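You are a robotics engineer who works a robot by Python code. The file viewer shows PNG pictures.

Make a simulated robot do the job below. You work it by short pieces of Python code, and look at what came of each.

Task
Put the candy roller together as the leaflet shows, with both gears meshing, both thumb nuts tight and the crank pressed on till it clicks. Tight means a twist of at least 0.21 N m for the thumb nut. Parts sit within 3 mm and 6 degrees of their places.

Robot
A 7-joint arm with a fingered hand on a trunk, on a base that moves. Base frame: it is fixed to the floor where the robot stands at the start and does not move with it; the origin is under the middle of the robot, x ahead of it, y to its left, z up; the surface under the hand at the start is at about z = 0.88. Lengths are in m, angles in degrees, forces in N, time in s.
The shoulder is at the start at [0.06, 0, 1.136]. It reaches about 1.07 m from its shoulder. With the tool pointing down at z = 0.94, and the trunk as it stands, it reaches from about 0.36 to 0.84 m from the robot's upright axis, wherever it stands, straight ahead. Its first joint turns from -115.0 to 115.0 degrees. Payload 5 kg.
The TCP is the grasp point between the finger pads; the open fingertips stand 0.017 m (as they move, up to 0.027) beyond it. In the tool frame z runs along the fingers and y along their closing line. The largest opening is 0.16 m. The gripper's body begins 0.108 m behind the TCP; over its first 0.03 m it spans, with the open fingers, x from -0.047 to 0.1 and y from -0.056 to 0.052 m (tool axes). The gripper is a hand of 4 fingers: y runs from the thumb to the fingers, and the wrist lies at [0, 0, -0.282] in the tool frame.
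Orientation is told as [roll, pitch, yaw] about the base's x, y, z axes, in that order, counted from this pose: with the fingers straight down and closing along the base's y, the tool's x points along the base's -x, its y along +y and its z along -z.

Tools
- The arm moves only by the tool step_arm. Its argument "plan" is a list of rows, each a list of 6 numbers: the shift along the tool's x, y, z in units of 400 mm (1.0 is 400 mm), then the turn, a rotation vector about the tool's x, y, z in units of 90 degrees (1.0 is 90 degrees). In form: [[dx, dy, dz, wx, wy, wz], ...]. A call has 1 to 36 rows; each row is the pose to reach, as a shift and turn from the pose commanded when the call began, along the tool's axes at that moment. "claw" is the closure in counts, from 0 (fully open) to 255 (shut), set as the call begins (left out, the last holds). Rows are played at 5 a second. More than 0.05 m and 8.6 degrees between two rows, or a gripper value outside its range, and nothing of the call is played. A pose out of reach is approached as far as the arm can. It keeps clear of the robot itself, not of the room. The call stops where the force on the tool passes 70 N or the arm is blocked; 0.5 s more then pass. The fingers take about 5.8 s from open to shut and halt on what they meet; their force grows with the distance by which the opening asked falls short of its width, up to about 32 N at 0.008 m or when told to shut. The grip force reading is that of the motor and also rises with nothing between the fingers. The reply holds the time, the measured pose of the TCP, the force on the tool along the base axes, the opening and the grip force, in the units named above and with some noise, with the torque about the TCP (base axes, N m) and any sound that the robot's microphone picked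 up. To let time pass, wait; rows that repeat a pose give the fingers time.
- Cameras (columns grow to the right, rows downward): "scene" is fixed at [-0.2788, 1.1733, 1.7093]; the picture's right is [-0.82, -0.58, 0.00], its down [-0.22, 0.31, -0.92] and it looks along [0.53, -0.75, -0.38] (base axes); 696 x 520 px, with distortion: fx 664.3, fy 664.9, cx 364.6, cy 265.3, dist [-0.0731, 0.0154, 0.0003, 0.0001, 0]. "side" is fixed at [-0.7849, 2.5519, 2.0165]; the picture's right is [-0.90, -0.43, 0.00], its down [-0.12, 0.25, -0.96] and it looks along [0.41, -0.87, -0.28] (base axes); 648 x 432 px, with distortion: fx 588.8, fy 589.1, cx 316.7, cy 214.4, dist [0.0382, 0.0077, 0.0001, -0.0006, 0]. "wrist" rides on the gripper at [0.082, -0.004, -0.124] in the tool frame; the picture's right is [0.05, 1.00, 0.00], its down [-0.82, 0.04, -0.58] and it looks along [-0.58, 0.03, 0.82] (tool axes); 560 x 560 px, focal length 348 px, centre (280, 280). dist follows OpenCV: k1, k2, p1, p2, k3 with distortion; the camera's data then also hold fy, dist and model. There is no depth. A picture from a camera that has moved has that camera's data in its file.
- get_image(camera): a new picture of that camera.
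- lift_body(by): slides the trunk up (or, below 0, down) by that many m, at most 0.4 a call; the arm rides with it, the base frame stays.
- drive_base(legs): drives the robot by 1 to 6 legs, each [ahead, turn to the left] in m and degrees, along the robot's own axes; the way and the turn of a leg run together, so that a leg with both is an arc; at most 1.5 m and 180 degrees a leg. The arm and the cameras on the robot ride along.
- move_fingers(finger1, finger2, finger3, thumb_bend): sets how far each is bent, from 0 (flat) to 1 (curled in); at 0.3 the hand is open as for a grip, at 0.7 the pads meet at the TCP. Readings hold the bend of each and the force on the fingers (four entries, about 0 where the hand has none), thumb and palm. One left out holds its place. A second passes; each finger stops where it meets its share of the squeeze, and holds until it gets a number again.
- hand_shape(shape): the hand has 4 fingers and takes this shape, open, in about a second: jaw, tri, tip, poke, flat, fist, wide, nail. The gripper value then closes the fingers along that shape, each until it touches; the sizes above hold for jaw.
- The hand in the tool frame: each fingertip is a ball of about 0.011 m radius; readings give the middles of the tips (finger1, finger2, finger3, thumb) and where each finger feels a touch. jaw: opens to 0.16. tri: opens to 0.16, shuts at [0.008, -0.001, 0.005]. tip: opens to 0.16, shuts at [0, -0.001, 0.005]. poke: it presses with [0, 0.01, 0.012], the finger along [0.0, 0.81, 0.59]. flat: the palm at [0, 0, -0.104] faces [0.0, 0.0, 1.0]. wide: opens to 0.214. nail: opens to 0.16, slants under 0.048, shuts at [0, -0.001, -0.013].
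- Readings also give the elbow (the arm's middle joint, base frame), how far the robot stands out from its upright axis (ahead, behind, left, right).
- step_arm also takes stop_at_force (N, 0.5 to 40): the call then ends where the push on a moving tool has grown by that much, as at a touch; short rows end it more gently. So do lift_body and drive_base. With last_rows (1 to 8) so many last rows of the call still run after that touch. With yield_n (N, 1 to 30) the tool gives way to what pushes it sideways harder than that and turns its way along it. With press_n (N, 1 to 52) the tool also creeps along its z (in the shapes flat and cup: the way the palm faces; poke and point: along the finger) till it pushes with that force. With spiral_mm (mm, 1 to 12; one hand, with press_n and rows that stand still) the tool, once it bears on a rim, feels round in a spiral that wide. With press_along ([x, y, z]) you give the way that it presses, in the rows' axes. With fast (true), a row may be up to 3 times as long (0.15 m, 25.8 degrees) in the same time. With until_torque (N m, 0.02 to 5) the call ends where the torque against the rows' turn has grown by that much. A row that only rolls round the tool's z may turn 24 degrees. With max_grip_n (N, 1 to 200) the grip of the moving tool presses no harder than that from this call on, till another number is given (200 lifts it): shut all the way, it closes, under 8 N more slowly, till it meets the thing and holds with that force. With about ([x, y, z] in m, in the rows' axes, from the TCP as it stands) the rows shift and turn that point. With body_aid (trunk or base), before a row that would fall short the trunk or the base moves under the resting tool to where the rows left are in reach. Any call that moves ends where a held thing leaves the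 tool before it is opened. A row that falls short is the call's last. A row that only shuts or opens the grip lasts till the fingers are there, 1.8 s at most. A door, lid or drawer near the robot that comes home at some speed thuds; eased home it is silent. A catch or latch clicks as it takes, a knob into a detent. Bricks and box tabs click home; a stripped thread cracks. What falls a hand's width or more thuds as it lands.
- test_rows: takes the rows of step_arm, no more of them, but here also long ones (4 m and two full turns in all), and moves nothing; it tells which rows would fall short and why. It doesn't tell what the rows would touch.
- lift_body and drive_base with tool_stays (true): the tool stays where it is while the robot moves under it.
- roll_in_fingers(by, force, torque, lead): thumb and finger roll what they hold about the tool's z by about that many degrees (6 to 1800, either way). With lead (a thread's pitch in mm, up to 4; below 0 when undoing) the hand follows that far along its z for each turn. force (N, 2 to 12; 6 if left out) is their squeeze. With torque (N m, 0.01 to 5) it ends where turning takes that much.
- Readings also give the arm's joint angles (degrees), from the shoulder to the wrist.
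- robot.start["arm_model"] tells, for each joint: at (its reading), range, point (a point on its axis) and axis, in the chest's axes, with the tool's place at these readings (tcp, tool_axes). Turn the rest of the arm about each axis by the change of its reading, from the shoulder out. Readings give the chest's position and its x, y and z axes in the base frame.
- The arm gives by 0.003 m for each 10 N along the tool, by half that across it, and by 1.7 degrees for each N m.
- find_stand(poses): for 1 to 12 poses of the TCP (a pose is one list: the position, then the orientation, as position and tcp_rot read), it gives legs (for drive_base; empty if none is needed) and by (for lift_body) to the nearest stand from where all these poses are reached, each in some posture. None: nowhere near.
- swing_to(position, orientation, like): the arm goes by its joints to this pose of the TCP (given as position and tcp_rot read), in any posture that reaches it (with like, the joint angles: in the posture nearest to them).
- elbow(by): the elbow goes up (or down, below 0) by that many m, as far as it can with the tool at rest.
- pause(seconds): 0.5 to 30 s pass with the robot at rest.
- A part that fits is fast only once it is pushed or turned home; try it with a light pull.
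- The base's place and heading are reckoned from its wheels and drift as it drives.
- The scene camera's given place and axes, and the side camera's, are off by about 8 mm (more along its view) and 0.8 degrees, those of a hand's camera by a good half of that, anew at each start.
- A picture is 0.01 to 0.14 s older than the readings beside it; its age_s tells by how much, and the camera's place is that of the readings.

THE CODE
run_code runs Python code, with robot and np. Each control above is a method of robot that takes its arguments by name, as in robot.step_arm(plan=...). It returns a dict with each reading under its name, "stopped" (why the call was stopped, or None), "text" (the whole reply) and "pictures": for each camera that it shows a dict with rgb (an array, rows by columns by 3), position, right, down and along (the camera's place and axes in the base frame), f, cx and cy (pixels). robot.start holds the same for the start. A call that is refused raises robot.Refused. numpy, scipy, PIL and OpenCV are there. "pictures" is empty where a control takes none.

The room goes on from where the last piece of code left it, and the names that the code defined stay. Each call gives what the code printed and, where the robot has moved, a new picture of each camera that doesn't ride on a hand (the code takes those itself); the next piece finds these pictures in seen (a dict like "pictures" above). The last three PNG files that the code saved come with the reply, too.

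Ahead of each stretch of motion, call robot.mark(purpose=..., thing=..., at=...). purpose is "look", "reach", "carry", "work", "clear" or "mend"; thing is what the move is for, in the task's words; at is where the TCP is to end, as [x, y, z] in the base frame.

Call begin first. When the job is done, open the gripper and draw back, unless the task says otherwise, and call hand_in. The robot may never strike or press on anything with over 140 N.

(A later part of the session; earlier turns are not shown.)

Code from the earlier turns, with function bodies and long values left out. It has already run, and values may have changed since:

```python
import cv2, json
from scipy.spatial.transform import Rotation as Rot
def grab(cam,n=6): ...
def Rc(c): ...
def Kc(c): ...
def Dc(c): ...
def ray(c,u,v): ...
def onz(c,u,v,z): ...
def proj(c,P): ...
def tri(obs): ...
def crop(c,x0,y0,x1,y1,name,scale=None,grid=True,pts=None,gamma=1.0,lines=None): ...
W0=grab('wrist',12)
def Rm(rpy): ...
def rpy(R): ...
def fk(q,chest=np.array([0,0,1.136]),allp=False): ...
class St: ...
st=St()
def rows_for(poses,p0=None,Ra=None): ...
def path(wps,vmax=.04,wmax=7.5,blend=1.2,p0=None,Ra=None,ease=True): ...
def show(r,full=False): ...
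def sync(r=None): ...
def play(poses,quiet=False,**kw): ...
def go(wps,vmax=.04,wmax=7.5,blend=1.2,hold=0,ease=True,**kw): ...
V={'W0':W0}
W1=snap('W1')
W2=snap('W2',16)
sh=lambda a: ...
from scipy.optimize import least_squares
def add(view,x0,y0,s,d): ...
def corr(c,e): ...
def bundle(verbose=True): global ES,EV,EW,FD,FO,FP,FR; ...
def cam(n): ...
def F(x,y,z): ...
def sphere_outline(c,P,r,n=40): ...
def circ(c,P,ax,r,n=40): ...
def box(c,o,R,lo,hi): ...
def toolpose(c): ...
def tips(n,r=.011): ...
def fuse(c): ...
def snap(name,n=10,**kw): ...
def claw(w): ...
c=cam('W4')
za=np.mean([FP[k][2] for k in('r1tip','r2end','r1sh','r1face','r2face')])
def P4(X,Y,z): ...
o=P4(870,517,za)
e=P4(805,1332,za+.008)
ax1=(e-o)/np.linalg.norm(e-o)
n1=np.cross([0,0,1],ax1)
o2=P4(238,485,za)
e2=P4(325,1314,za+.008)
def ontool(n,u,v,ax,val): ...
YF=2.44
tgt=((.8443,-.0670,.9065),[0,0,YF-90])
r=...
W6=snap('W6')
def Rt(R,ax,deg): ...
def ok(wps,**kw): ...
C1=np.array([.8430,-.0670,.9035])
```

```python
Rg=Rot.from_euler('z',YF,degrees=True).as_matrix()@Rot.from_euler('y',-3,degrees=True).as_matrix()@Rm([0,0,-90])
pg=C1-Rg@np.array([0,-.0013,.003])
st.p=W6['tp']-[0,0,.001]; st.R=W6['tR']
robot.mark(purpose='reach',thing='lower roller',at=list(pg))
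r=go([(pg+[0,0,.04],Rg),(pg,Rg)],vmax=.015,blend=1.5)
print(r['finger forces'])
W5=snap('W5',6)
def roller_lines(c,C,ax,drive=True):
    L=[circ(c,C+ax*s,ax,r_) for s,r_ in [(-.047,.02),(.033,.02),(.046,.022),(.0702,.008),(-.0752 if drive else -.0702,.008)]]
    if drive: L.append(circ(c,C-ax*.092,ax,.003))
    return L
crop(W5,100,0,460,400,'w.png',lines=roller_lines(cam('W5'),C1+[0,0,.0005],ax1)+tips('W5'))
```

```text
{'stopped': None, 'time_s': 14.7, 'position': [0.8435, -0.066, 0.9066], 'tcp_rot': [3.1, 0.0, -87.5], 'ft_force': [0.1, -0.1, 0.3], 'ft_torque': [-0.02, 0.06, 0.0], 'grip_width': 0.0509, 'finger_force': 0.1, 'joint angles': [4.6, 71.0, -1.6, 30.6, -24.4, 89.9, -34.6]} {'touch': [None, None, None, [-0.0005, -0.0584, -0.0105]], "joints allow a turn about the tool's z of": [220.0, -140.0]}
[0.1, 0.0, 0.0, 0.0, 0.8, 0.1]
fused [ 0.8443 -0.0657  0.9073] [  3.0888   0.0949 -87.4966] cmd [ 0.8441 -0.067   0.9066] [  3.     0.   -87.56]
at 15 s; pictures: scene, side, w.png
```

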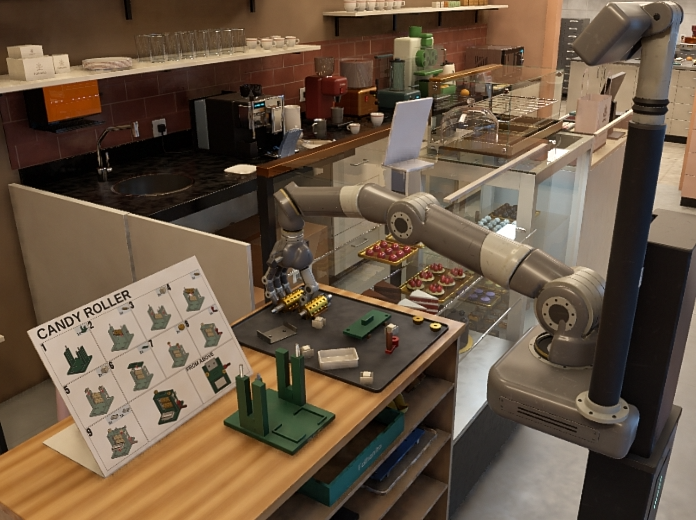

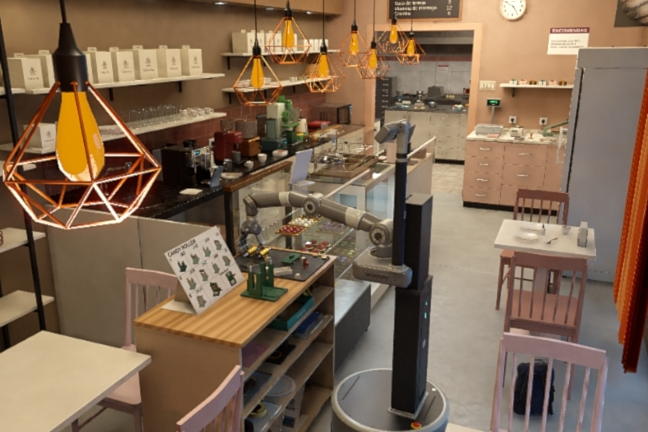

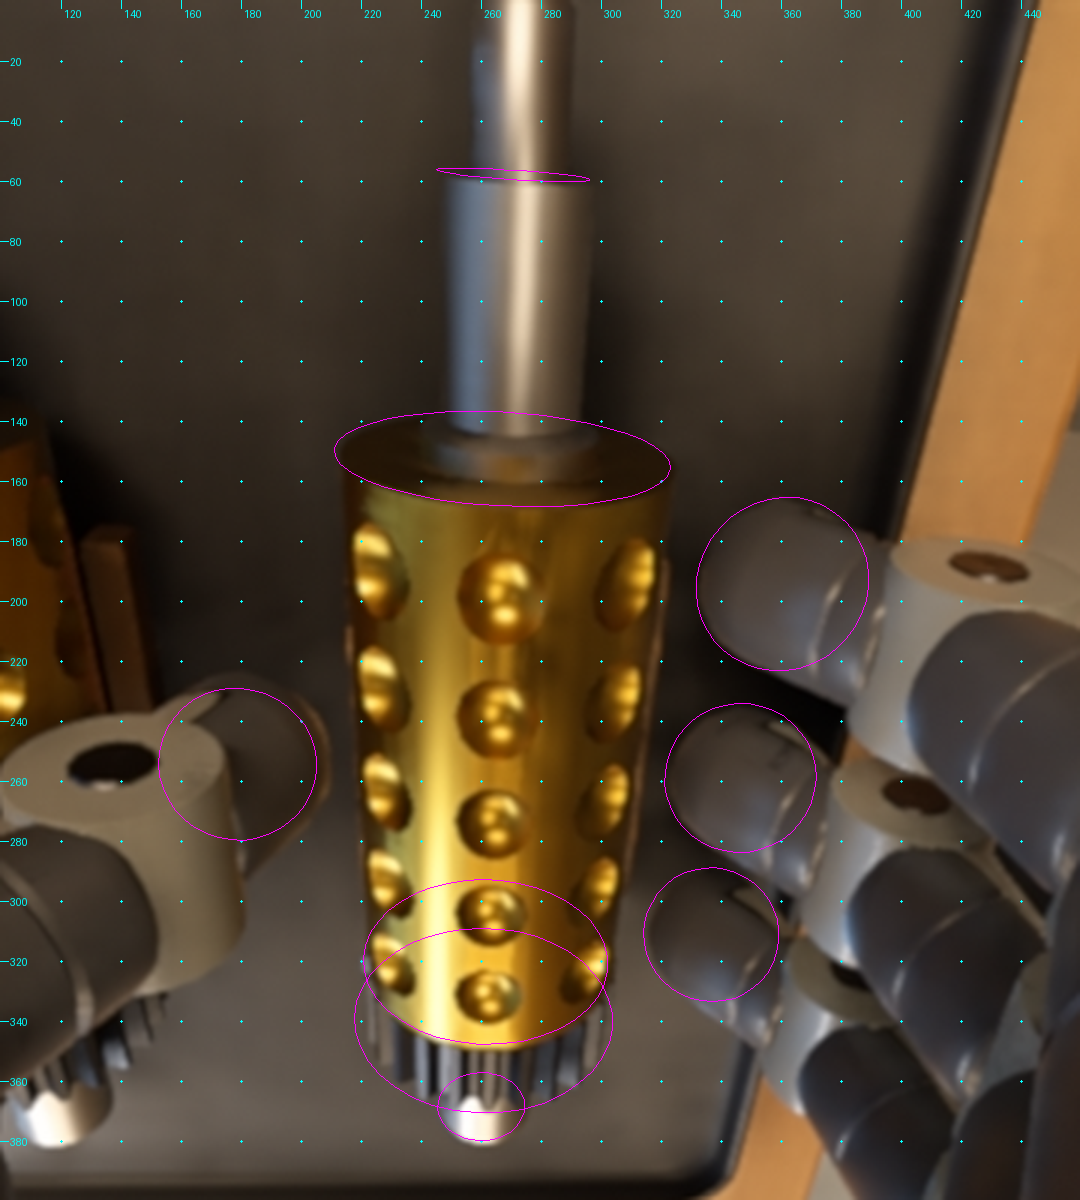

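```python
robot.mark(purpose='reach',thing='lower roller',at=list(pg))
r=play([(st.p,st.R)],claw=255,max_grip_n=20); print(r['finger forces'],r['fingertips'])
Rf=Rm([0,0,YF+90])
ph=F(0,0,.165)
wp=[(pg+[-.004,0,.05],Rg),((.76,-.03,1.04),[0,0,-60]),((.58,.17,1.08),[0,0,40]),(ph+[0,-.03,.012],[0,0,85]),(ph,Rf)]
ok(wp,blend=2)
W7=snap('W7',4)
crop(W7,100,0,460,400,'w.png',lines=roller_lines(cam('W7'),C1+[0,0,.0005],ax1)+tips('W7'))
```

```text
{'stopped': None, 'time_s': 16.5, 'position': [0.8441, -0.0663, 0.9066], 'tcp_rot': [3.1, 0.0, -87.5], 'ft_force': [-0.6, 0.2, -0.5], 'ft_torque': [-0.05, 0.01, -0.05], 'grip_width': 0.0373, 'finger_force': 20.2, 'joint angles': [4.6, 71.0, -1.5, 30.9, -24.4, 89.6, -34.4]} {'mean force': [0.08, -0.07, 0.03], 'touch': [[0.0298, 0.0191, 0.0052], [0.0001, 0.0197, 0.0053], [-0.0309, 0.0203, 0.0045], [0.0003, -0.0204, 0.0018]], "joints allow a turn about the tool's z of": [220.0, -140.0]}
[5.6, 5.8, 5.7, 0.0, 17.3, 0.1] [[0.0299, 0.0286, 0.0058], [-0.0003, 0.0279, 0.0054], [-0.0297, 0.0277, 0.0059], [-0.0007, -0.0299, 0.0029]]
every row is in reach
fused [ 0.8441 -0.0666  0.9062] [  3.06     0.0933 -87.5022] cmd [ 0.8441 -0.067   0.9066] [  3.     0.   -87.56]
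at 17 s; pictures: scene, side, w.png
```

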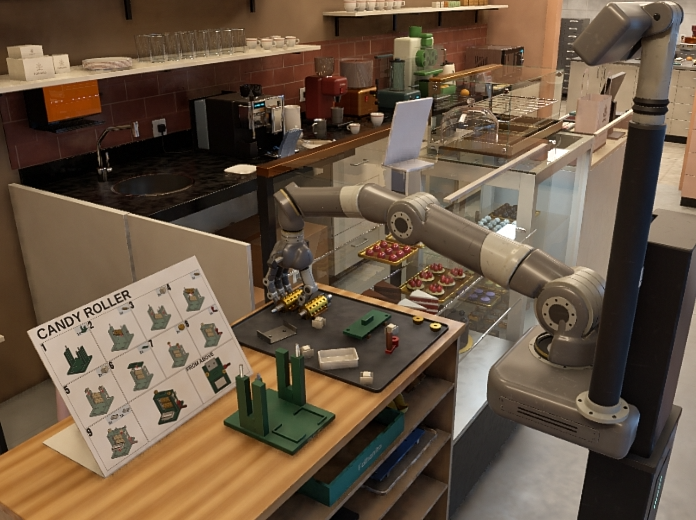

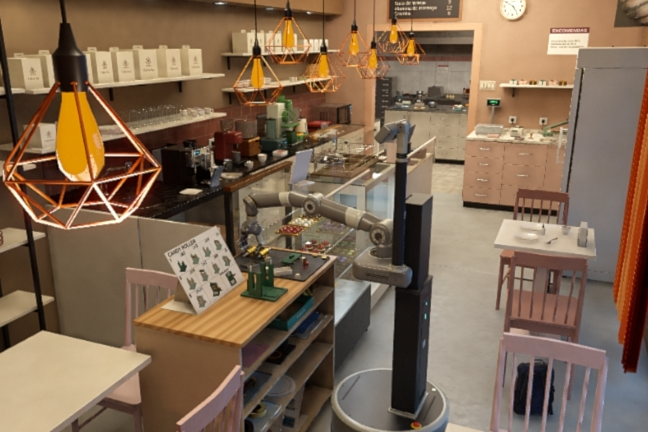

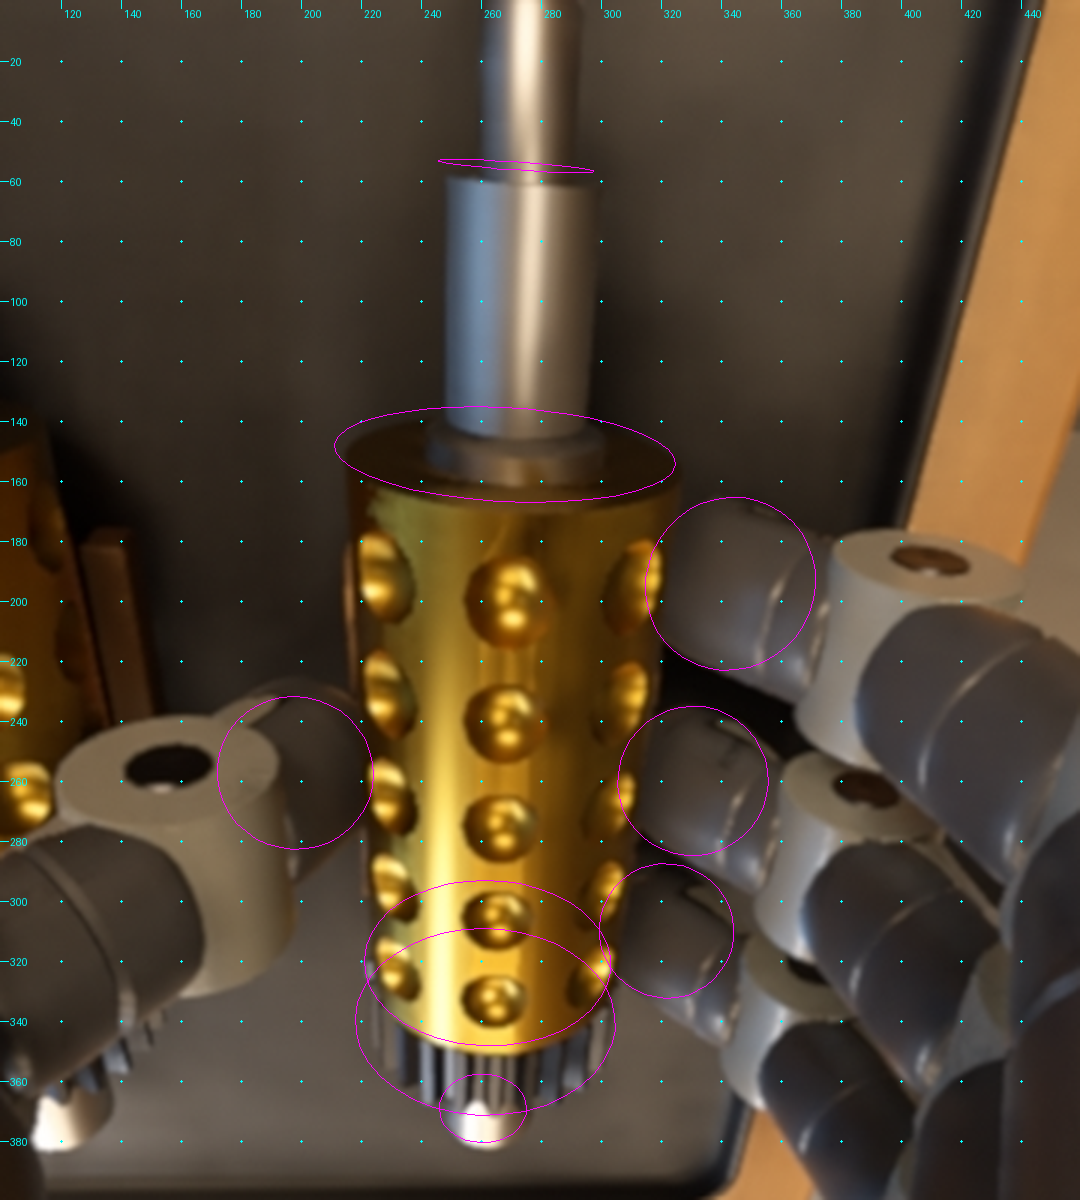

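```python
Rf=Rt(Rm([0,0,YF+90]),'x',0)
ph=F(0,0,.155)
wp=[(pg+[-.004,0,.06],Rg),((.76,-.03,1.04),[0,0,-60]),((.58,.17,1.09),[0,0,45]),(F(0,-.005,.19),Rf),(ph,Rf)]
ps=path(wp,blend=1.6)
for p,R in ps[-8:]: print(FR.T@(p-FO),rpy(R))
robot.mark(purpose='carry',thing='lower roller',at=list(F(0,0,.045)))
if ok(wp,blend=1.6):
    r=go(wp,blend=1.6,hold=1); print(r['finger forces'],r['fingertips'])
def frame_lines(c):
    D=FD;L=[]
    for sx in(-1,1):
        for sy in(-1,1):
            L.append(proj(c,[F(sx*x,sy*y,D['h']) for x,y in[(D['a'],D['c']),(D['b'],D['c']),(D['b'],D['d']),(D['a'],D['d']),(D['a'],D['c'])]]))
    for s in(-1,1):
        L.append(circ(c,F(s*D['sx'],s*D['sy'],D['sh']),[0,0,1],.0035));L.append(circ(c,F(D['px'],s*D['py'],D['ph']),[0,0,1],.0025))
    L.append(proj(c,[F(x,y,0) for x,y in[(D['xf'],D['yh']),(D['xb'],D['yh']),(D['xb'],-D['yh']),(D['xf'],-D['yh']),(D['xf'],D['yh'])]]))
    return L
W8=snap('W8')
crop(W8,100,0,460,400,'w.png',scale=4,lines=frame_lines(cam('W8')),gamma=.7)
```

```text
[ 0.0332 -0.1552  0.1958] [ 0.      0.     52.4018]
[ 0.0268 -0.1278  0.1949] [ 0.      0.     59.8329]
[ 0.0207 -0.0998  0.1938] [ 0.     0.    67.264]
[ 0.0145 -0.0715  0.1926] [ 0.      0.     74.7916]
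[ 0.0085 -0.0438  0.191 ] [ 0.      0.     82.1169]
[ 0.0033 -0.019   0.1838] [ 0.      0.     88.4762]
[ 0.0006 -0.004   0.1645] [ 0.      0.     91.7398]
[ 0.    -0.     0.155] [ 0.    0.   92.44]
every row is in reach
{'stopped': None, 'time_s': 22.7, 'position': [0.5325, 0.3515, 1.05], 'tcp_rot': [-0.1, 0.0, 92.6], 'ft_force': [1.5, 0.0, -10.3], 'ft_torque': [0.01, -0.03, 0.0], 'grip_width': 0.0372, 'finger_force': 19.9, 'joint angles': [-10.5, 32.3, 37.0, 87.5, -43.0, 79.1, -153.7]} {'touch': [[0.0297, 0.0191, 0.0048], [0.0004, 0.0199, 0.005], [-0.0302, 0.0201, 0.0053], [-0.0013, -0.0199, 0.0027]], "joints allow a turn about the tool's z of": [360.0, -20.0]}
[5.5, 5.4, 5.6, 0.0, 16.3, 0.0] [[0.0299, 0.0286, 0.0058], [-0.0003, 0.0279, 0.0054], [-0.0297, 0.0277, 0.0059], [-0.0007, -0.0299, 0.0029]]
fused [0.5333 0.3521 1.0501] [-0.0877 -0.0418 92.599 ] cmd [0.5332 0.3518 1.0479] [ 0.    0.   92.44]
at 23 s; pictures: scene, side, w.png
```

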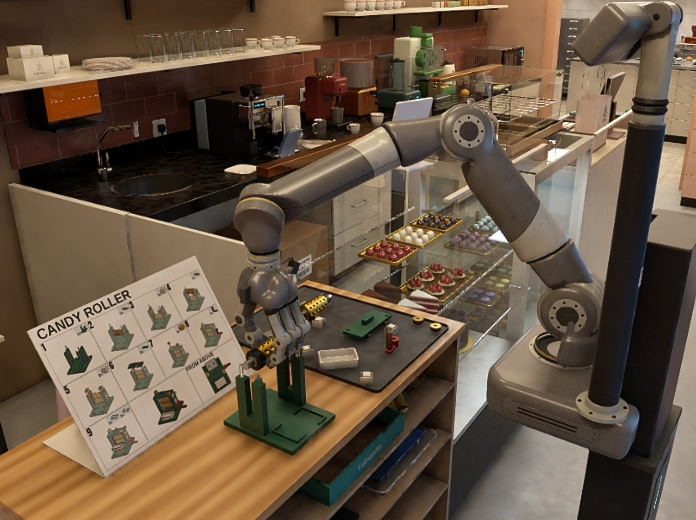

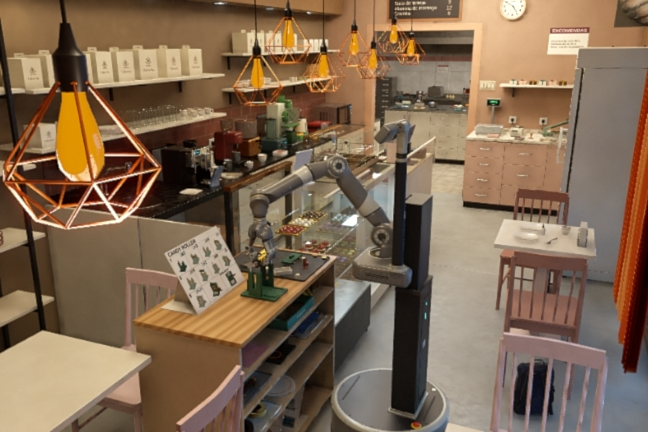

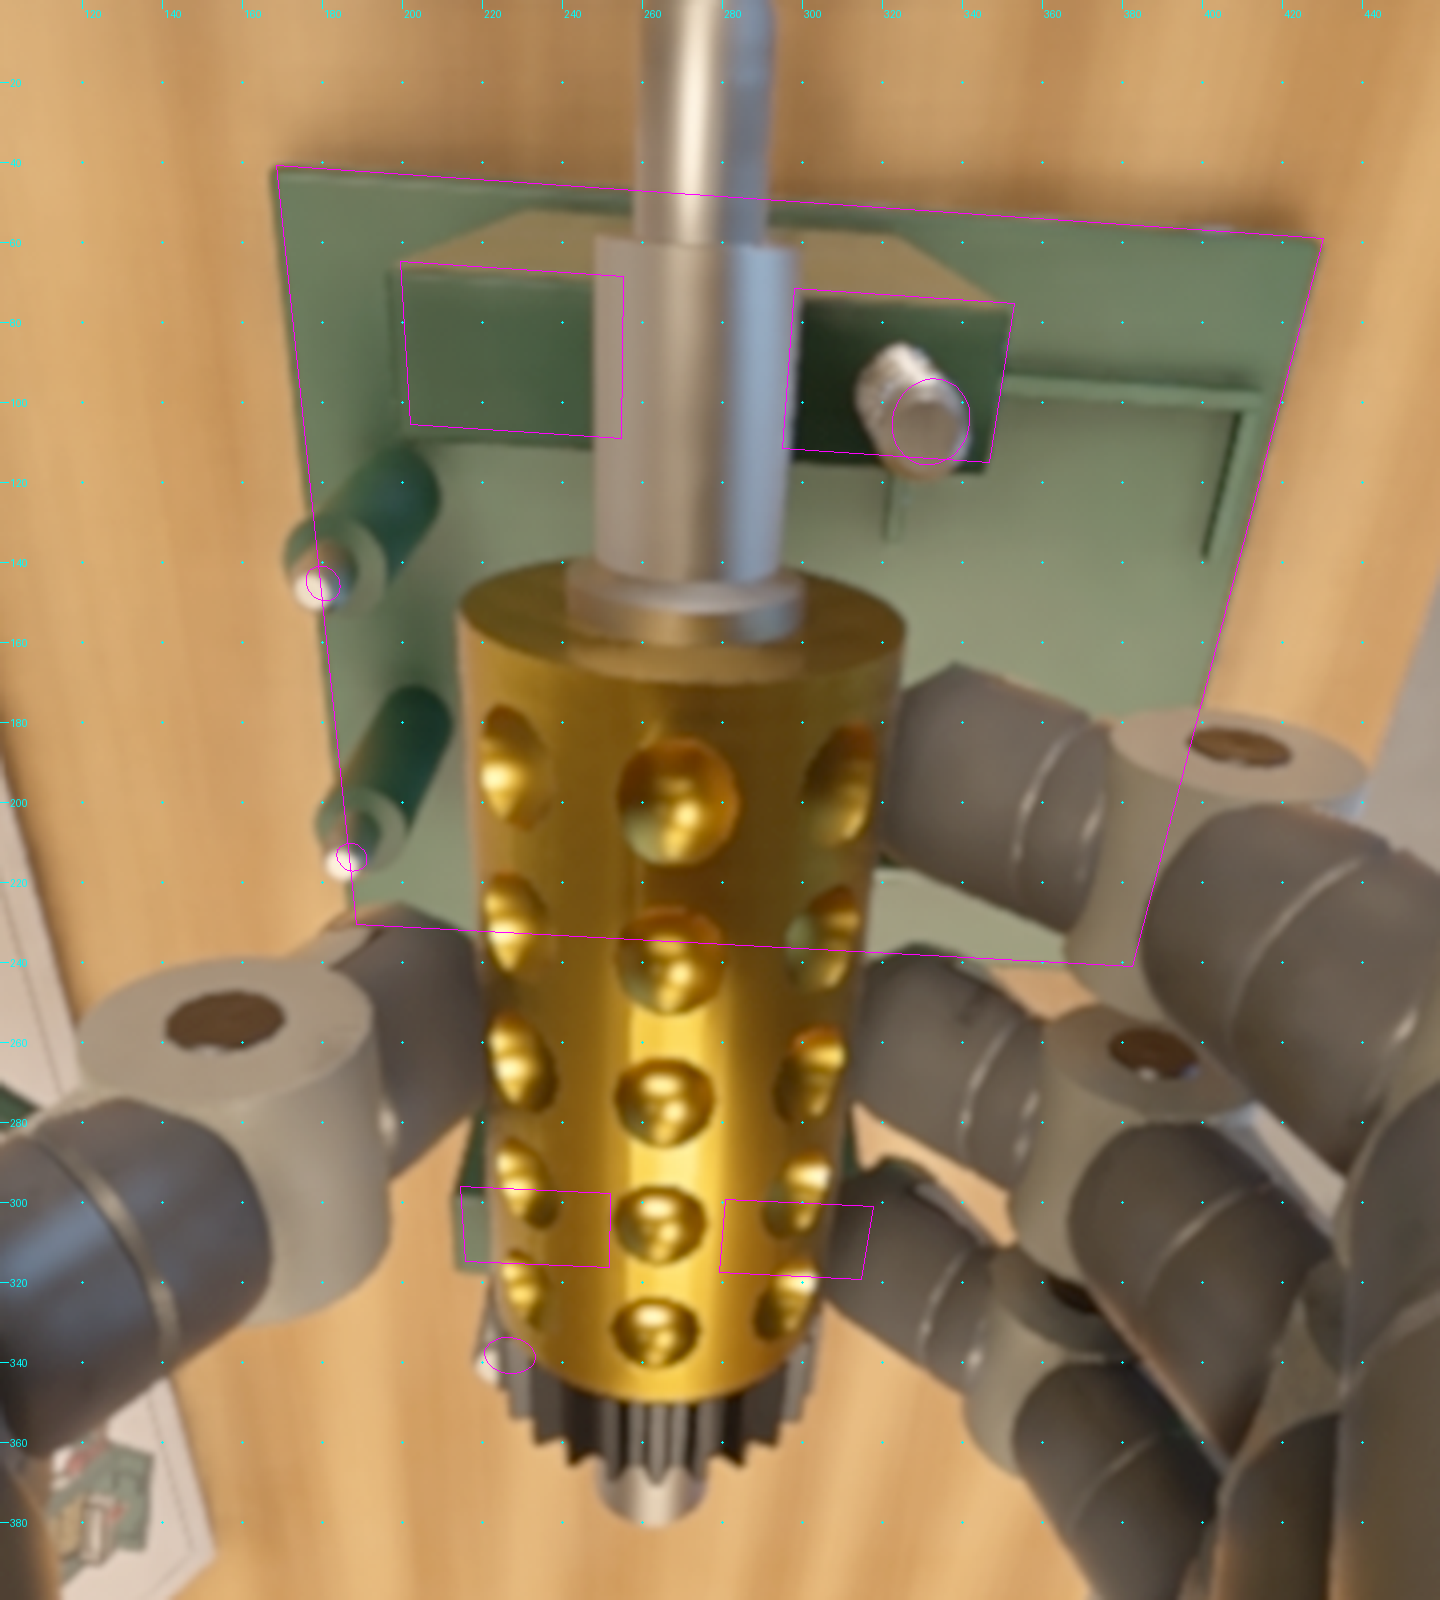

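```python
add('W8',100,0,4,{'xb,-yh,0':(273,172),'xf,-yh,0':(1320,242),'b,-d,h':(390,272),'b,-c,h':(402,438),'-b,-d,h':(1009,313),'-b,-c,h':(984,474),'b,-d,0':(522,211),'-b,-d,0':(897,235),'-sx,-sy,sh':(924,430),'px,-py,ph':(315,589),'px,py,ph':(345,863),'b,c,h':(451,1194),'b,d,h':(457,1271)})
bundle()
YF=np.degrees(np.arctan2(FR[1,0],FR[0,0]))
def toF(P): return FR.T@(np.array(P)-FO)
def fit_roller(n,x0,y0,s,pts,C0,zfix=None):
    # pts: (X,Y,kind,s,r): 'c' on the circle at axial s of radius r; 'e' on the outline of a cylinder of radius r
    c=cam(n)
    def un(x): return x[:3],FR@np.array([x[3],1,x[4]])/np.sqrt(1+x[3]**2+x[4]**2)
    def f(x):
        C,ax=un(x);res=[]
        for X,Y,k,ss,r_ in pts:
            uv=np.array([x0+X/s-.5,y0+Y/s-.5])
            if k=='c':
                L=circ(c,C+ax*ss,ax,r_,200).astype(np.float32); res.append(cv2.pointPolygonTest((L-uv).astype(np.float32),(0.,0.),True))
            else:
                o,d=ray(c,*uv);nn=np.cross(d,ax);nn/=np.linalg.norm(nn);res.append((abs((C-o)@nn)-r_)*2400)
        return np.r_[res,x[3]/.02,x[4]/.01,(x[2]-C0[2])/.002]
    so=least_squares(f,np.r_[C0,0,0],x_scale=[.001]*3+[.01]*2,diff_step=None,jac=lambda x:np.array([(f(x+e*1e-5)-f(x-e*1e-5))/2e-5 for e in np.eye(5)]).T)
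    C,ax=un(so.x);print('res',so.fun.round(1),'\nframe',toF(C),FR.T@ax,'tool',V[n]['tR'].T@(C-V[n]['tp']));return C,ax
pts=[(459,608,'c',-.047,.02),(907,632,'c',-.047,.02),(690,684,'c',-.047,.02),(594,400,'e',0,.0075),(793,400,'e',0,.0075),(696,244,'c',-.075,.0075),(653,1526,'c',.070,.0075),(598,1485,'e',0,.0075),(708,1485,'e',0,.0075),(660,1403,'c',.033,.02),(487,1250,'e',0,.02),(868,900,'e',0,.02),(470,850,'e',0,.02)]
C,ax=fit_roller('W8',100,0,4,pts,W8['tp']-[0,0,.003])
print(toF(W8['tp']))
```

```text
rms 0.35116783767750115 max 1.391536119511784
EW [ 0.0061  0.0023 -0.0015 -0.0056  0.0009 -0.0042  0.0007] [0.0004 0.0025 0.0035 0.0012 0.0012 0.0015 0.0018] ES [-0.0048  0.0019  0.0084 -0.0081  0.0032  0.0026]
frame [0.5333 0.3523 0.8942] 2.4473562043597306 [0.0004 0.0004 0.0045 0.0018]
{'a': np.float64(8.8), 'b': np.float64(31.7), 'c': np.float64(52.5), 'd': np.float64(67.7), 'h': np.float64(116.2), 'hs': np.float64(33.3), 'xf': np.float64(-103.9), 'xb': np.float64(74.0), 'yh': np.float64(71.2), 'sx': np.float64(20.8), 'sy': np.float64(60.4), 'sh': np.float64(143.7), 'px': np.float64(55.9), 'py': np.float64(22.1), 'ph': np.float64(67.6)}
W0 [ 0.      0.0003 -0.0005 -0.      0.0001  0.0005]
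W1 [-0.      0.0003 -0.      0.0006  0.0002 -0.0003]
W3 [-0.      0.0001 -0.0001 -0.0002 -0.0009 -0.0006]
W4 [-0.     -0.0001 -0.0001  0.0001 -0.     -0.0001]
W8 [ 0.0002 -0.0006  0.0007 -0.0005  0.0006  0.0004]
c1 [ 0.5726 -0.1497  0.9045]
c2 [ 0.5668 -0.0068  0.9027]
c3 [ 0.6255 -0.0042  0.9028]
c4 [ 0.6314 -0.1489  0.904 ]
capA [ 0.5807 -0.1387  0.9037]
capB [ 0.6169 -0.0172  0.9036]
crank [ 0.4965 -0.0439  0.9049]
feed1 [0.7623 0.0613 0.8895]
feed2 [0.7722 0.104  0.889 ]
handle [ 0.4875 -0.0091  0.9411]
nut1 [ 0.4496 -0.1679  0.9015]
nut2 [ 0.5066 -0.1764  0.9009]
r1face [ 0.8412 -0.0199  0.9047]
r1sh [0.8392 0.0087 0.9053]
r1tip [0.8386 0.0249 0.9062]
r2end [0.7647 0.     0.9061]
r2face [ 0.766  -0.0233  0.905 ]
res [ 0.8  0.4 -0.2  1.2  1.8  0.2 -0.1 -0.4  0.7 -0.1  1.2 -1.4 -0.2 -0.2  0.2  0.7] 
frame [-0.0003  0.0005  0.1542] [-0.0039  1.      0.0024] tool [-0.0007  0.0003  0.0016]
[-0.0001 -0.0002  0.1559]
at 23 s; pictures: none, as the robot has not moved
```

```python
def Rz(d): return Rot.from_euler('z',d,degrees=True).as_matrix()
Rn=Rz(-.2)@st.R; p1=st.p+FR@np.array([.0003,-.0003,0])
robot.mark(purpose='carry',thing='lower roller',at=list(p1-[0,0,.1134]))
r=go([(p1-[0,0,.01],Rn),(p1-[0,0,.1165],Rn)],vmax=.006,stop_at_force=7)
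print(r['finger forces'],toF(r['position']))
W9=snap('W9')
crop(W9,0,0,560,450,'w.png',scale=2,lines=frame_lines(cam('W9')),gamma=.7)
```

```text
{'stopped': "stopped in row 21: the force on the tool changed by as much as was asked; the commanded pose now lies on the row's line, as far along as the tool got", 'time_s': 28.2, 'position': [0.5328, 0.3511, 0.9381], 'tcp_rot': [-0.1, 0.0, 92.5], 'ft_force': [0.5, 0.6, -7.5], 'ft_torque': [-0.02, -0.02, -0.01], 'grip_width': 0.0372, 'finger_force': 19.8, 'joint angles': [-11.9, 40.0, 34.4, 93.3, -43.9, 64.3, -144.4]} {'touch': [[0.0307, 0.0184, 0.0051], [0.0002, 0.0191, 0.005], [-0.0306, 0.0194, 0.0047], [0.0002, -0.0199, 0.003]], "joints allow a turn about the tool's z of": [360.0, -30.0], 'stopped in row 21': "the force on the tool changed by as much as was asked; the commanded pose now lies on the row's line, as far along as the tool got"}
[5.6, 5.5, 5.4, 0.1, 17.2, 0.0] [-0.0006 -0.0011  0.0439]
fused [0.5332 0.3514 0.938 ] [-0.108  -0.0376 92.4596] cmd [0.5328 0.3511 0.9381] [-0.1  0.  92.5]
at 28 s; pictures: scene, side, w.png
```

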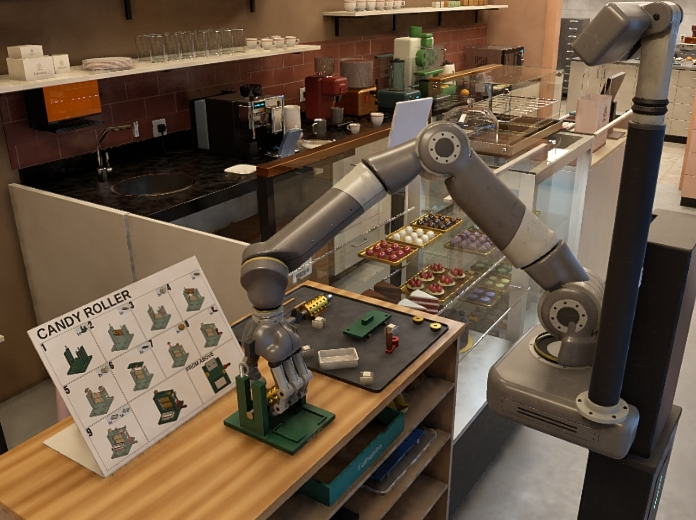

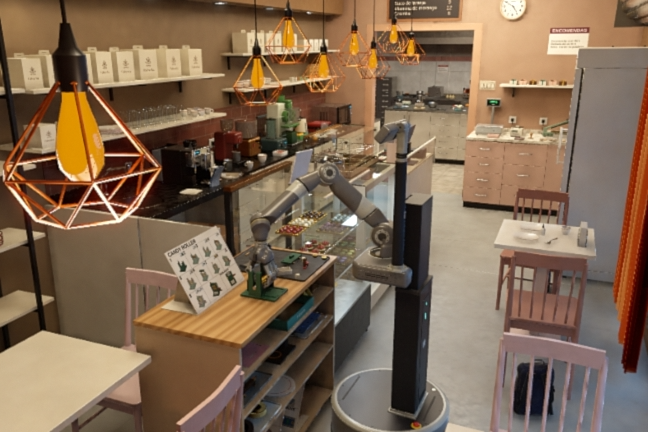

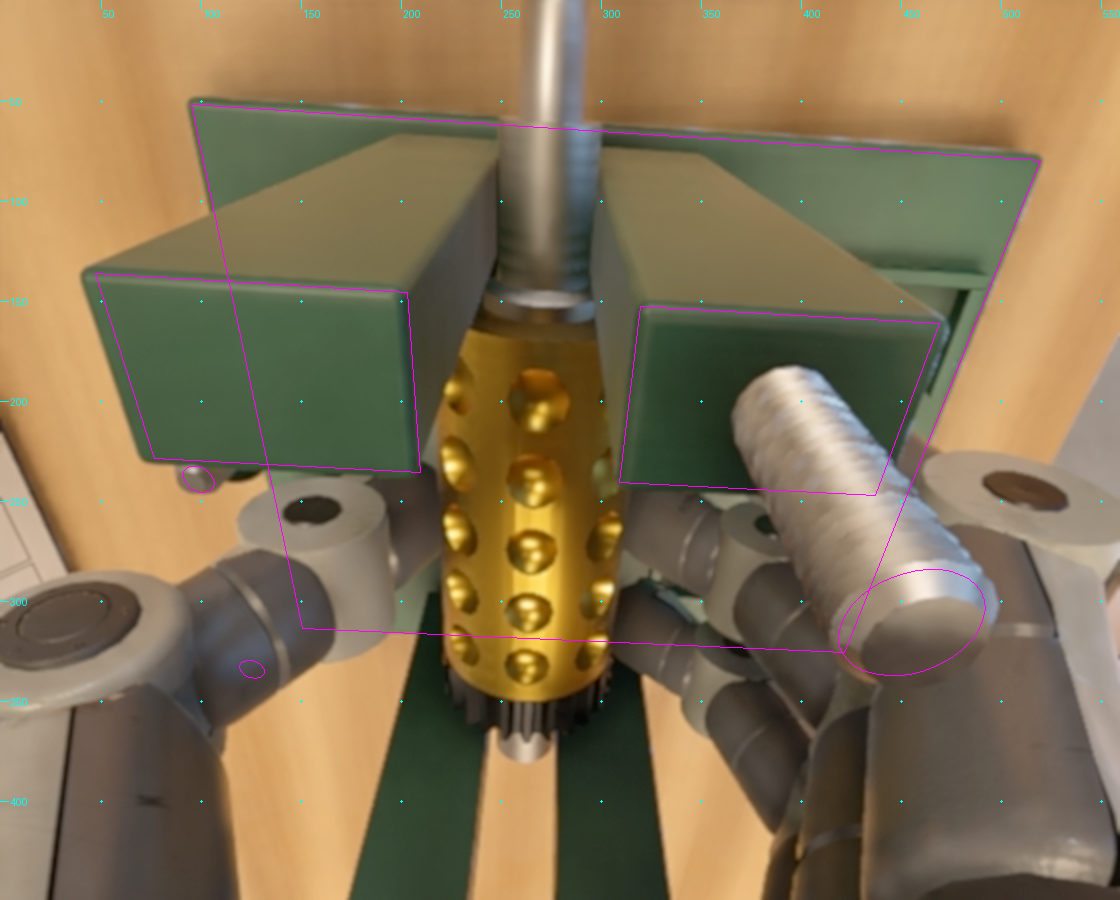

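```python
add('W9',0,0,2,{'xb,-yh,0':(190,100),'xf,-yh,0':(1041,159),'px,-py,ph':(196,479)})
robot.mark(purpose='clear',thing='lower roller',at=list(F(0,0,.19)))
st.p=W9['tp'].copy()
r=play([(st.p-[0,0,.0008],st.R)],claw=claw(.049)); print(r['finger forces'])
W10=snap('W10',6)
crop(W10,180,100,360,400,'a.png',scale=4,gamma=.6)
r=go([(F(0,0,.15),st.R),(F(-.005,-.02,.195),st.R)],vmax=.03)
r=robot.hand_shape(shape='tip'); st.r=r; print(r['text'])
W11=snap('W11',6)
crop(W11,0,0,560,560,'w.png',scale=2,lines=frame_lines(cam('W11')),gamma=.7)
```

```text
{'stopped': None, 'time_s': 30.2, 'position': [0.5317, 0.3515, 0.9352], 'tcp_rot': [-0.2, -0.1, 92.5], 'ft_force': [-0.4, 0.3, 0.2], 'ft_torque': [0.01, -0.03, 0.04], 'grip_width': 0.0497, 'finger_force': 0.1, 'joint angles': [-12.0, 40.2, 34.4, 93.3, -44.0, 64.0, -144.3]} {"joints allow a turn about the tool's z of": [360.0, -30.0]}
[0.0, 0.1, 0.1, 0.1, 0.1, 0.0]
fused [0.532  0.3518 0.9357] [-0.1833 -0.1355 92.5752] cmd [0.5332 0.3514 0.9372] [-0.1  0.  92.5]
{'stopped': None, 'time_s': 32.1, 'position': [0.5267, 0.3316, 1.0887], 'tcp_rot': [-0.2, -0.1, 92.6], 'ft_force': [0.5, 0.2, 0.3], 'ft_torque': [0.01, -0.05, 0.0], 'grip_width': 0.0495, 'finger_force': 0.0, 'joint angles': [-7.7, 28.0, 38.0, 88.0, -41.8, 82.9, -157.8]} {"joints allow a turn about the tool's z of": [350.0, -20.0]}
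time_s: 33.0
position: [0.5286, 0.3325, 1.0882]
tcp_rot: [-0.1, -0.1, 92.6]
ft_force: [0.0, 0.4, 0.0]
ft_torque: [0.04, -0.03, 0.04]
grip_width: 0.16
finger_force: 0.1
shape: tip
bend: [0.06, 0.3, 0.05, 0.31]
finger forces: [0.0, 0.0, 0.1, 0.0, 0.0, 0.0]
fingertips: [[0.0292, 0.1197, -0.0114], [-0.0005, 0.0907, 0.0065], [-0.0293, 0.1209, -0.0101], [-0.0005, -0.0902, 0.0054]]
joint angles: [-7.8, 28.1, 37.9, 87.8, -41.9, 83.1, -157.9]
elbow: [0.2642, 0.0544, 1.4688]
trunk travel left (down, up): [-0.75, 0.24]
robot x, y, heading: [-0.0013, -0.001, -0.3]
stands out: [0.634, 0.302, 0.396, 0.345]
chest position: [0.001, 0.0004, 1.1408]
chest axes: [[1.0, 0.0, -0.0001], [0.0, 1.0, -0.0002], [0.0001, 0.0002, 1.0]]
fused [0.5286 0.3326 1.0886] [-0.1157 -0.107  92.5976] cmd [0.5292 0.3321 1.0892] [-0.1  0.  92.5]
at 33 s; pictures: scene, side, a.png, w.png
```

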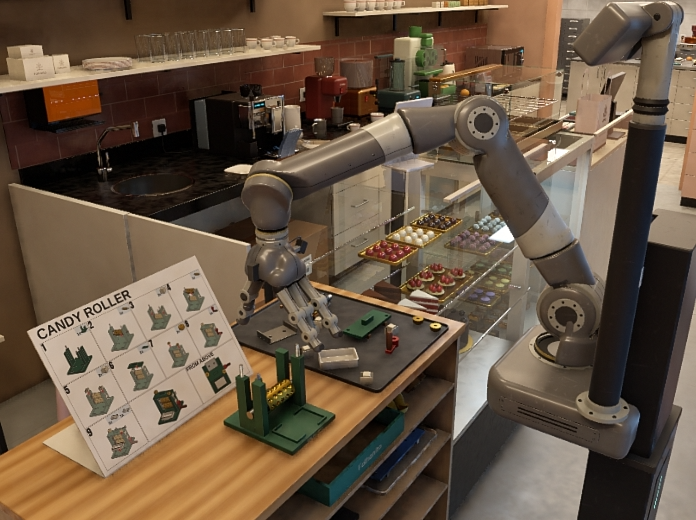

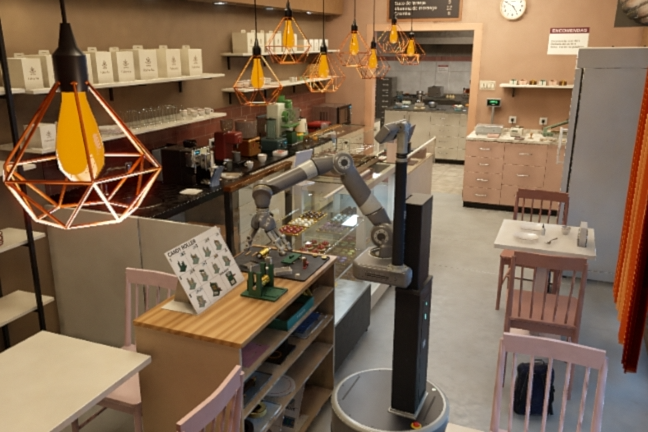

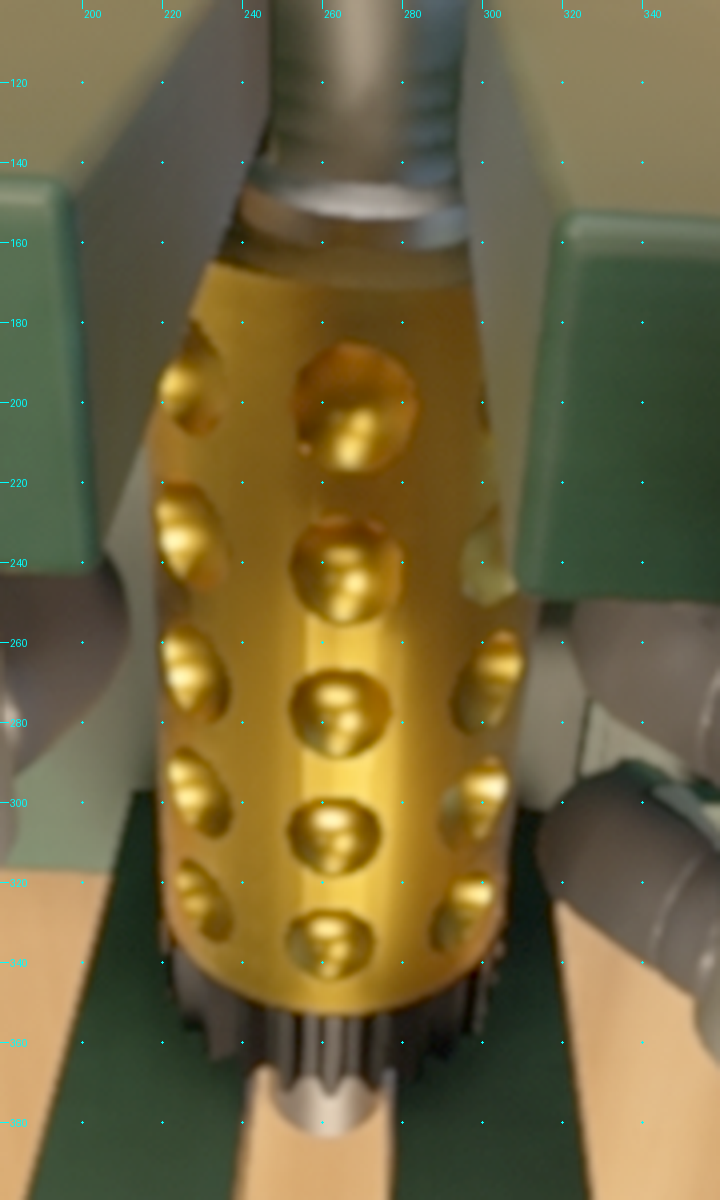

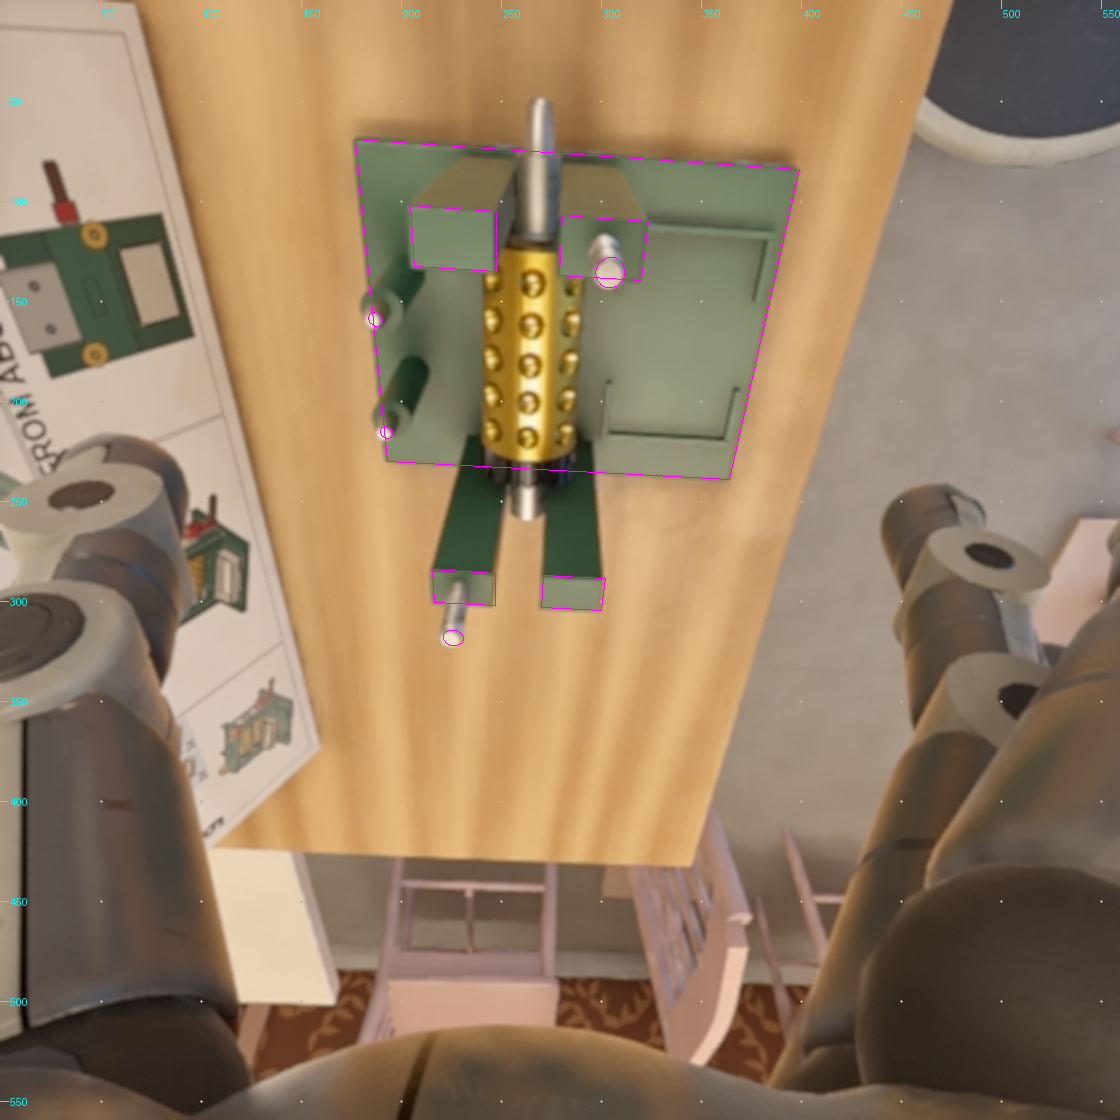

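```python
def uv(x0,y0,s,X,Y): return (x0+X/s-.5,y0+Y/s-.5)
B={}
B['b1']=tri([(cam('W0'),*uv(70,60,4,1168,237)),(cam('W3'),*uv(90,275,7,172,183)),(cam('W1'),*uv(0,0,2,90,268))])
B['b2']=tri([(cam('W0'),*uv(70,60,4,458,447)),(cam('W3'),*uv(90,275,7,688,934))])
B['b3']=tri([(cam('W0'),*uv(70,60,4,1044,762)),(cam('W3'),*uv(240,275,7,143,305))])
B['b4']=tri([(cam('W0'),*uv(70,60,4,692,892)),(cam('W3'),*uv(240,275,7,414,776)),(cam('W4'),*uv(30,50,10,392,431))])
for k in B: print(k,B[k])
zt=B['b4'][0][2]
q=[onz(cam('W4'),*uv(30,50,10,X,Y),zt-dz) for X,Y,dz in[(205,272,0),(447,243,0),(575,594,0),(342,613,0),(92,243,.004),(595,192,.004),(263,640,.004),(742,595,.004),(95,215,.004),(275,667,.004)]]
for i,j in[(0,1),(1,2),(4,5),(6,7),(4,6),(5,7),(8,9)]:
    d=q[j]-q[i];print(i,j,np.linalg.norm(d).round(4),np.degrees(np.arctan2(d[1],d[0])).round(1))
def hd(n,x0,y0,s,a,b,z):
    d=onz(cam(n),*uv(x0,y0,s,*b),z)-onz(cam(n),*uv(x0,y0,s,*a),z);return np.linalg.norm(d).round(4),np.degrees(np.arctan2(d[1],d[0])).round(1)
print('b1',hd('W3',90,275,7,(82,167),(210,113),zt-.003),hd('W0',70,60,4,(1117,208),(1151,293),zt-.003))
print('b3',hd('W3',240,275,7,(56,324),(129,229),zt-.003),hd('W3',240,275,7,(152,363),(226,272),zt-.003))
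print('b2',hd('W0',70,60,4,(415,412),(507,420),zt-.003))
crop(W1,15,95,95,165,'a.png',scale=14,gamma=.8)
crop(sh(W2['rgb'][::-1,::-1]),385,225,430,260,'b.png',scale=24,grid=False)
```

```text
b1 (array([0.4543, 0.1329, 0.91  ]), [array([ 0.4, -0.1]), array([0.7, 1. ]), array([ 1., -1.])])
b2 (array([ 0.5316, -0.0886,  0.9091]), [array([-0.2,  0.4]), array([-0.3, -0.2])])
b3 (array([0.6394, 0.121 , 0.9089]), [array([-0.1,  0.1]), array([-0.1, -0.1])])
b4 (array([ 0.7078, -0.0128,  0.9093]), [array([-0.2,  0. ]), array([ 0.2, -0.2]), array([-0.7, -0.2])])
0 1 0.0137 11.1
1 2 0.0174 -80.3
4 5 0.0287 10.2
6 7 0.0289 10.1
4 6 0.0202 -79.3
5 7 0.0202 -78.7
8 9 0.0229 -81.4
b1 (np.float64(0.0295), np.float64(30.2)) (np.float64(0.0275), np.float64(32.2))
b3 (np.float64(0.028), np.float64(63.3)) (np.float64(0.0276), np.float64(63.2))
b2 (np.float64(0.0298), np.float64(88.3))
at 33 s; pictures: a.png, b.png
```

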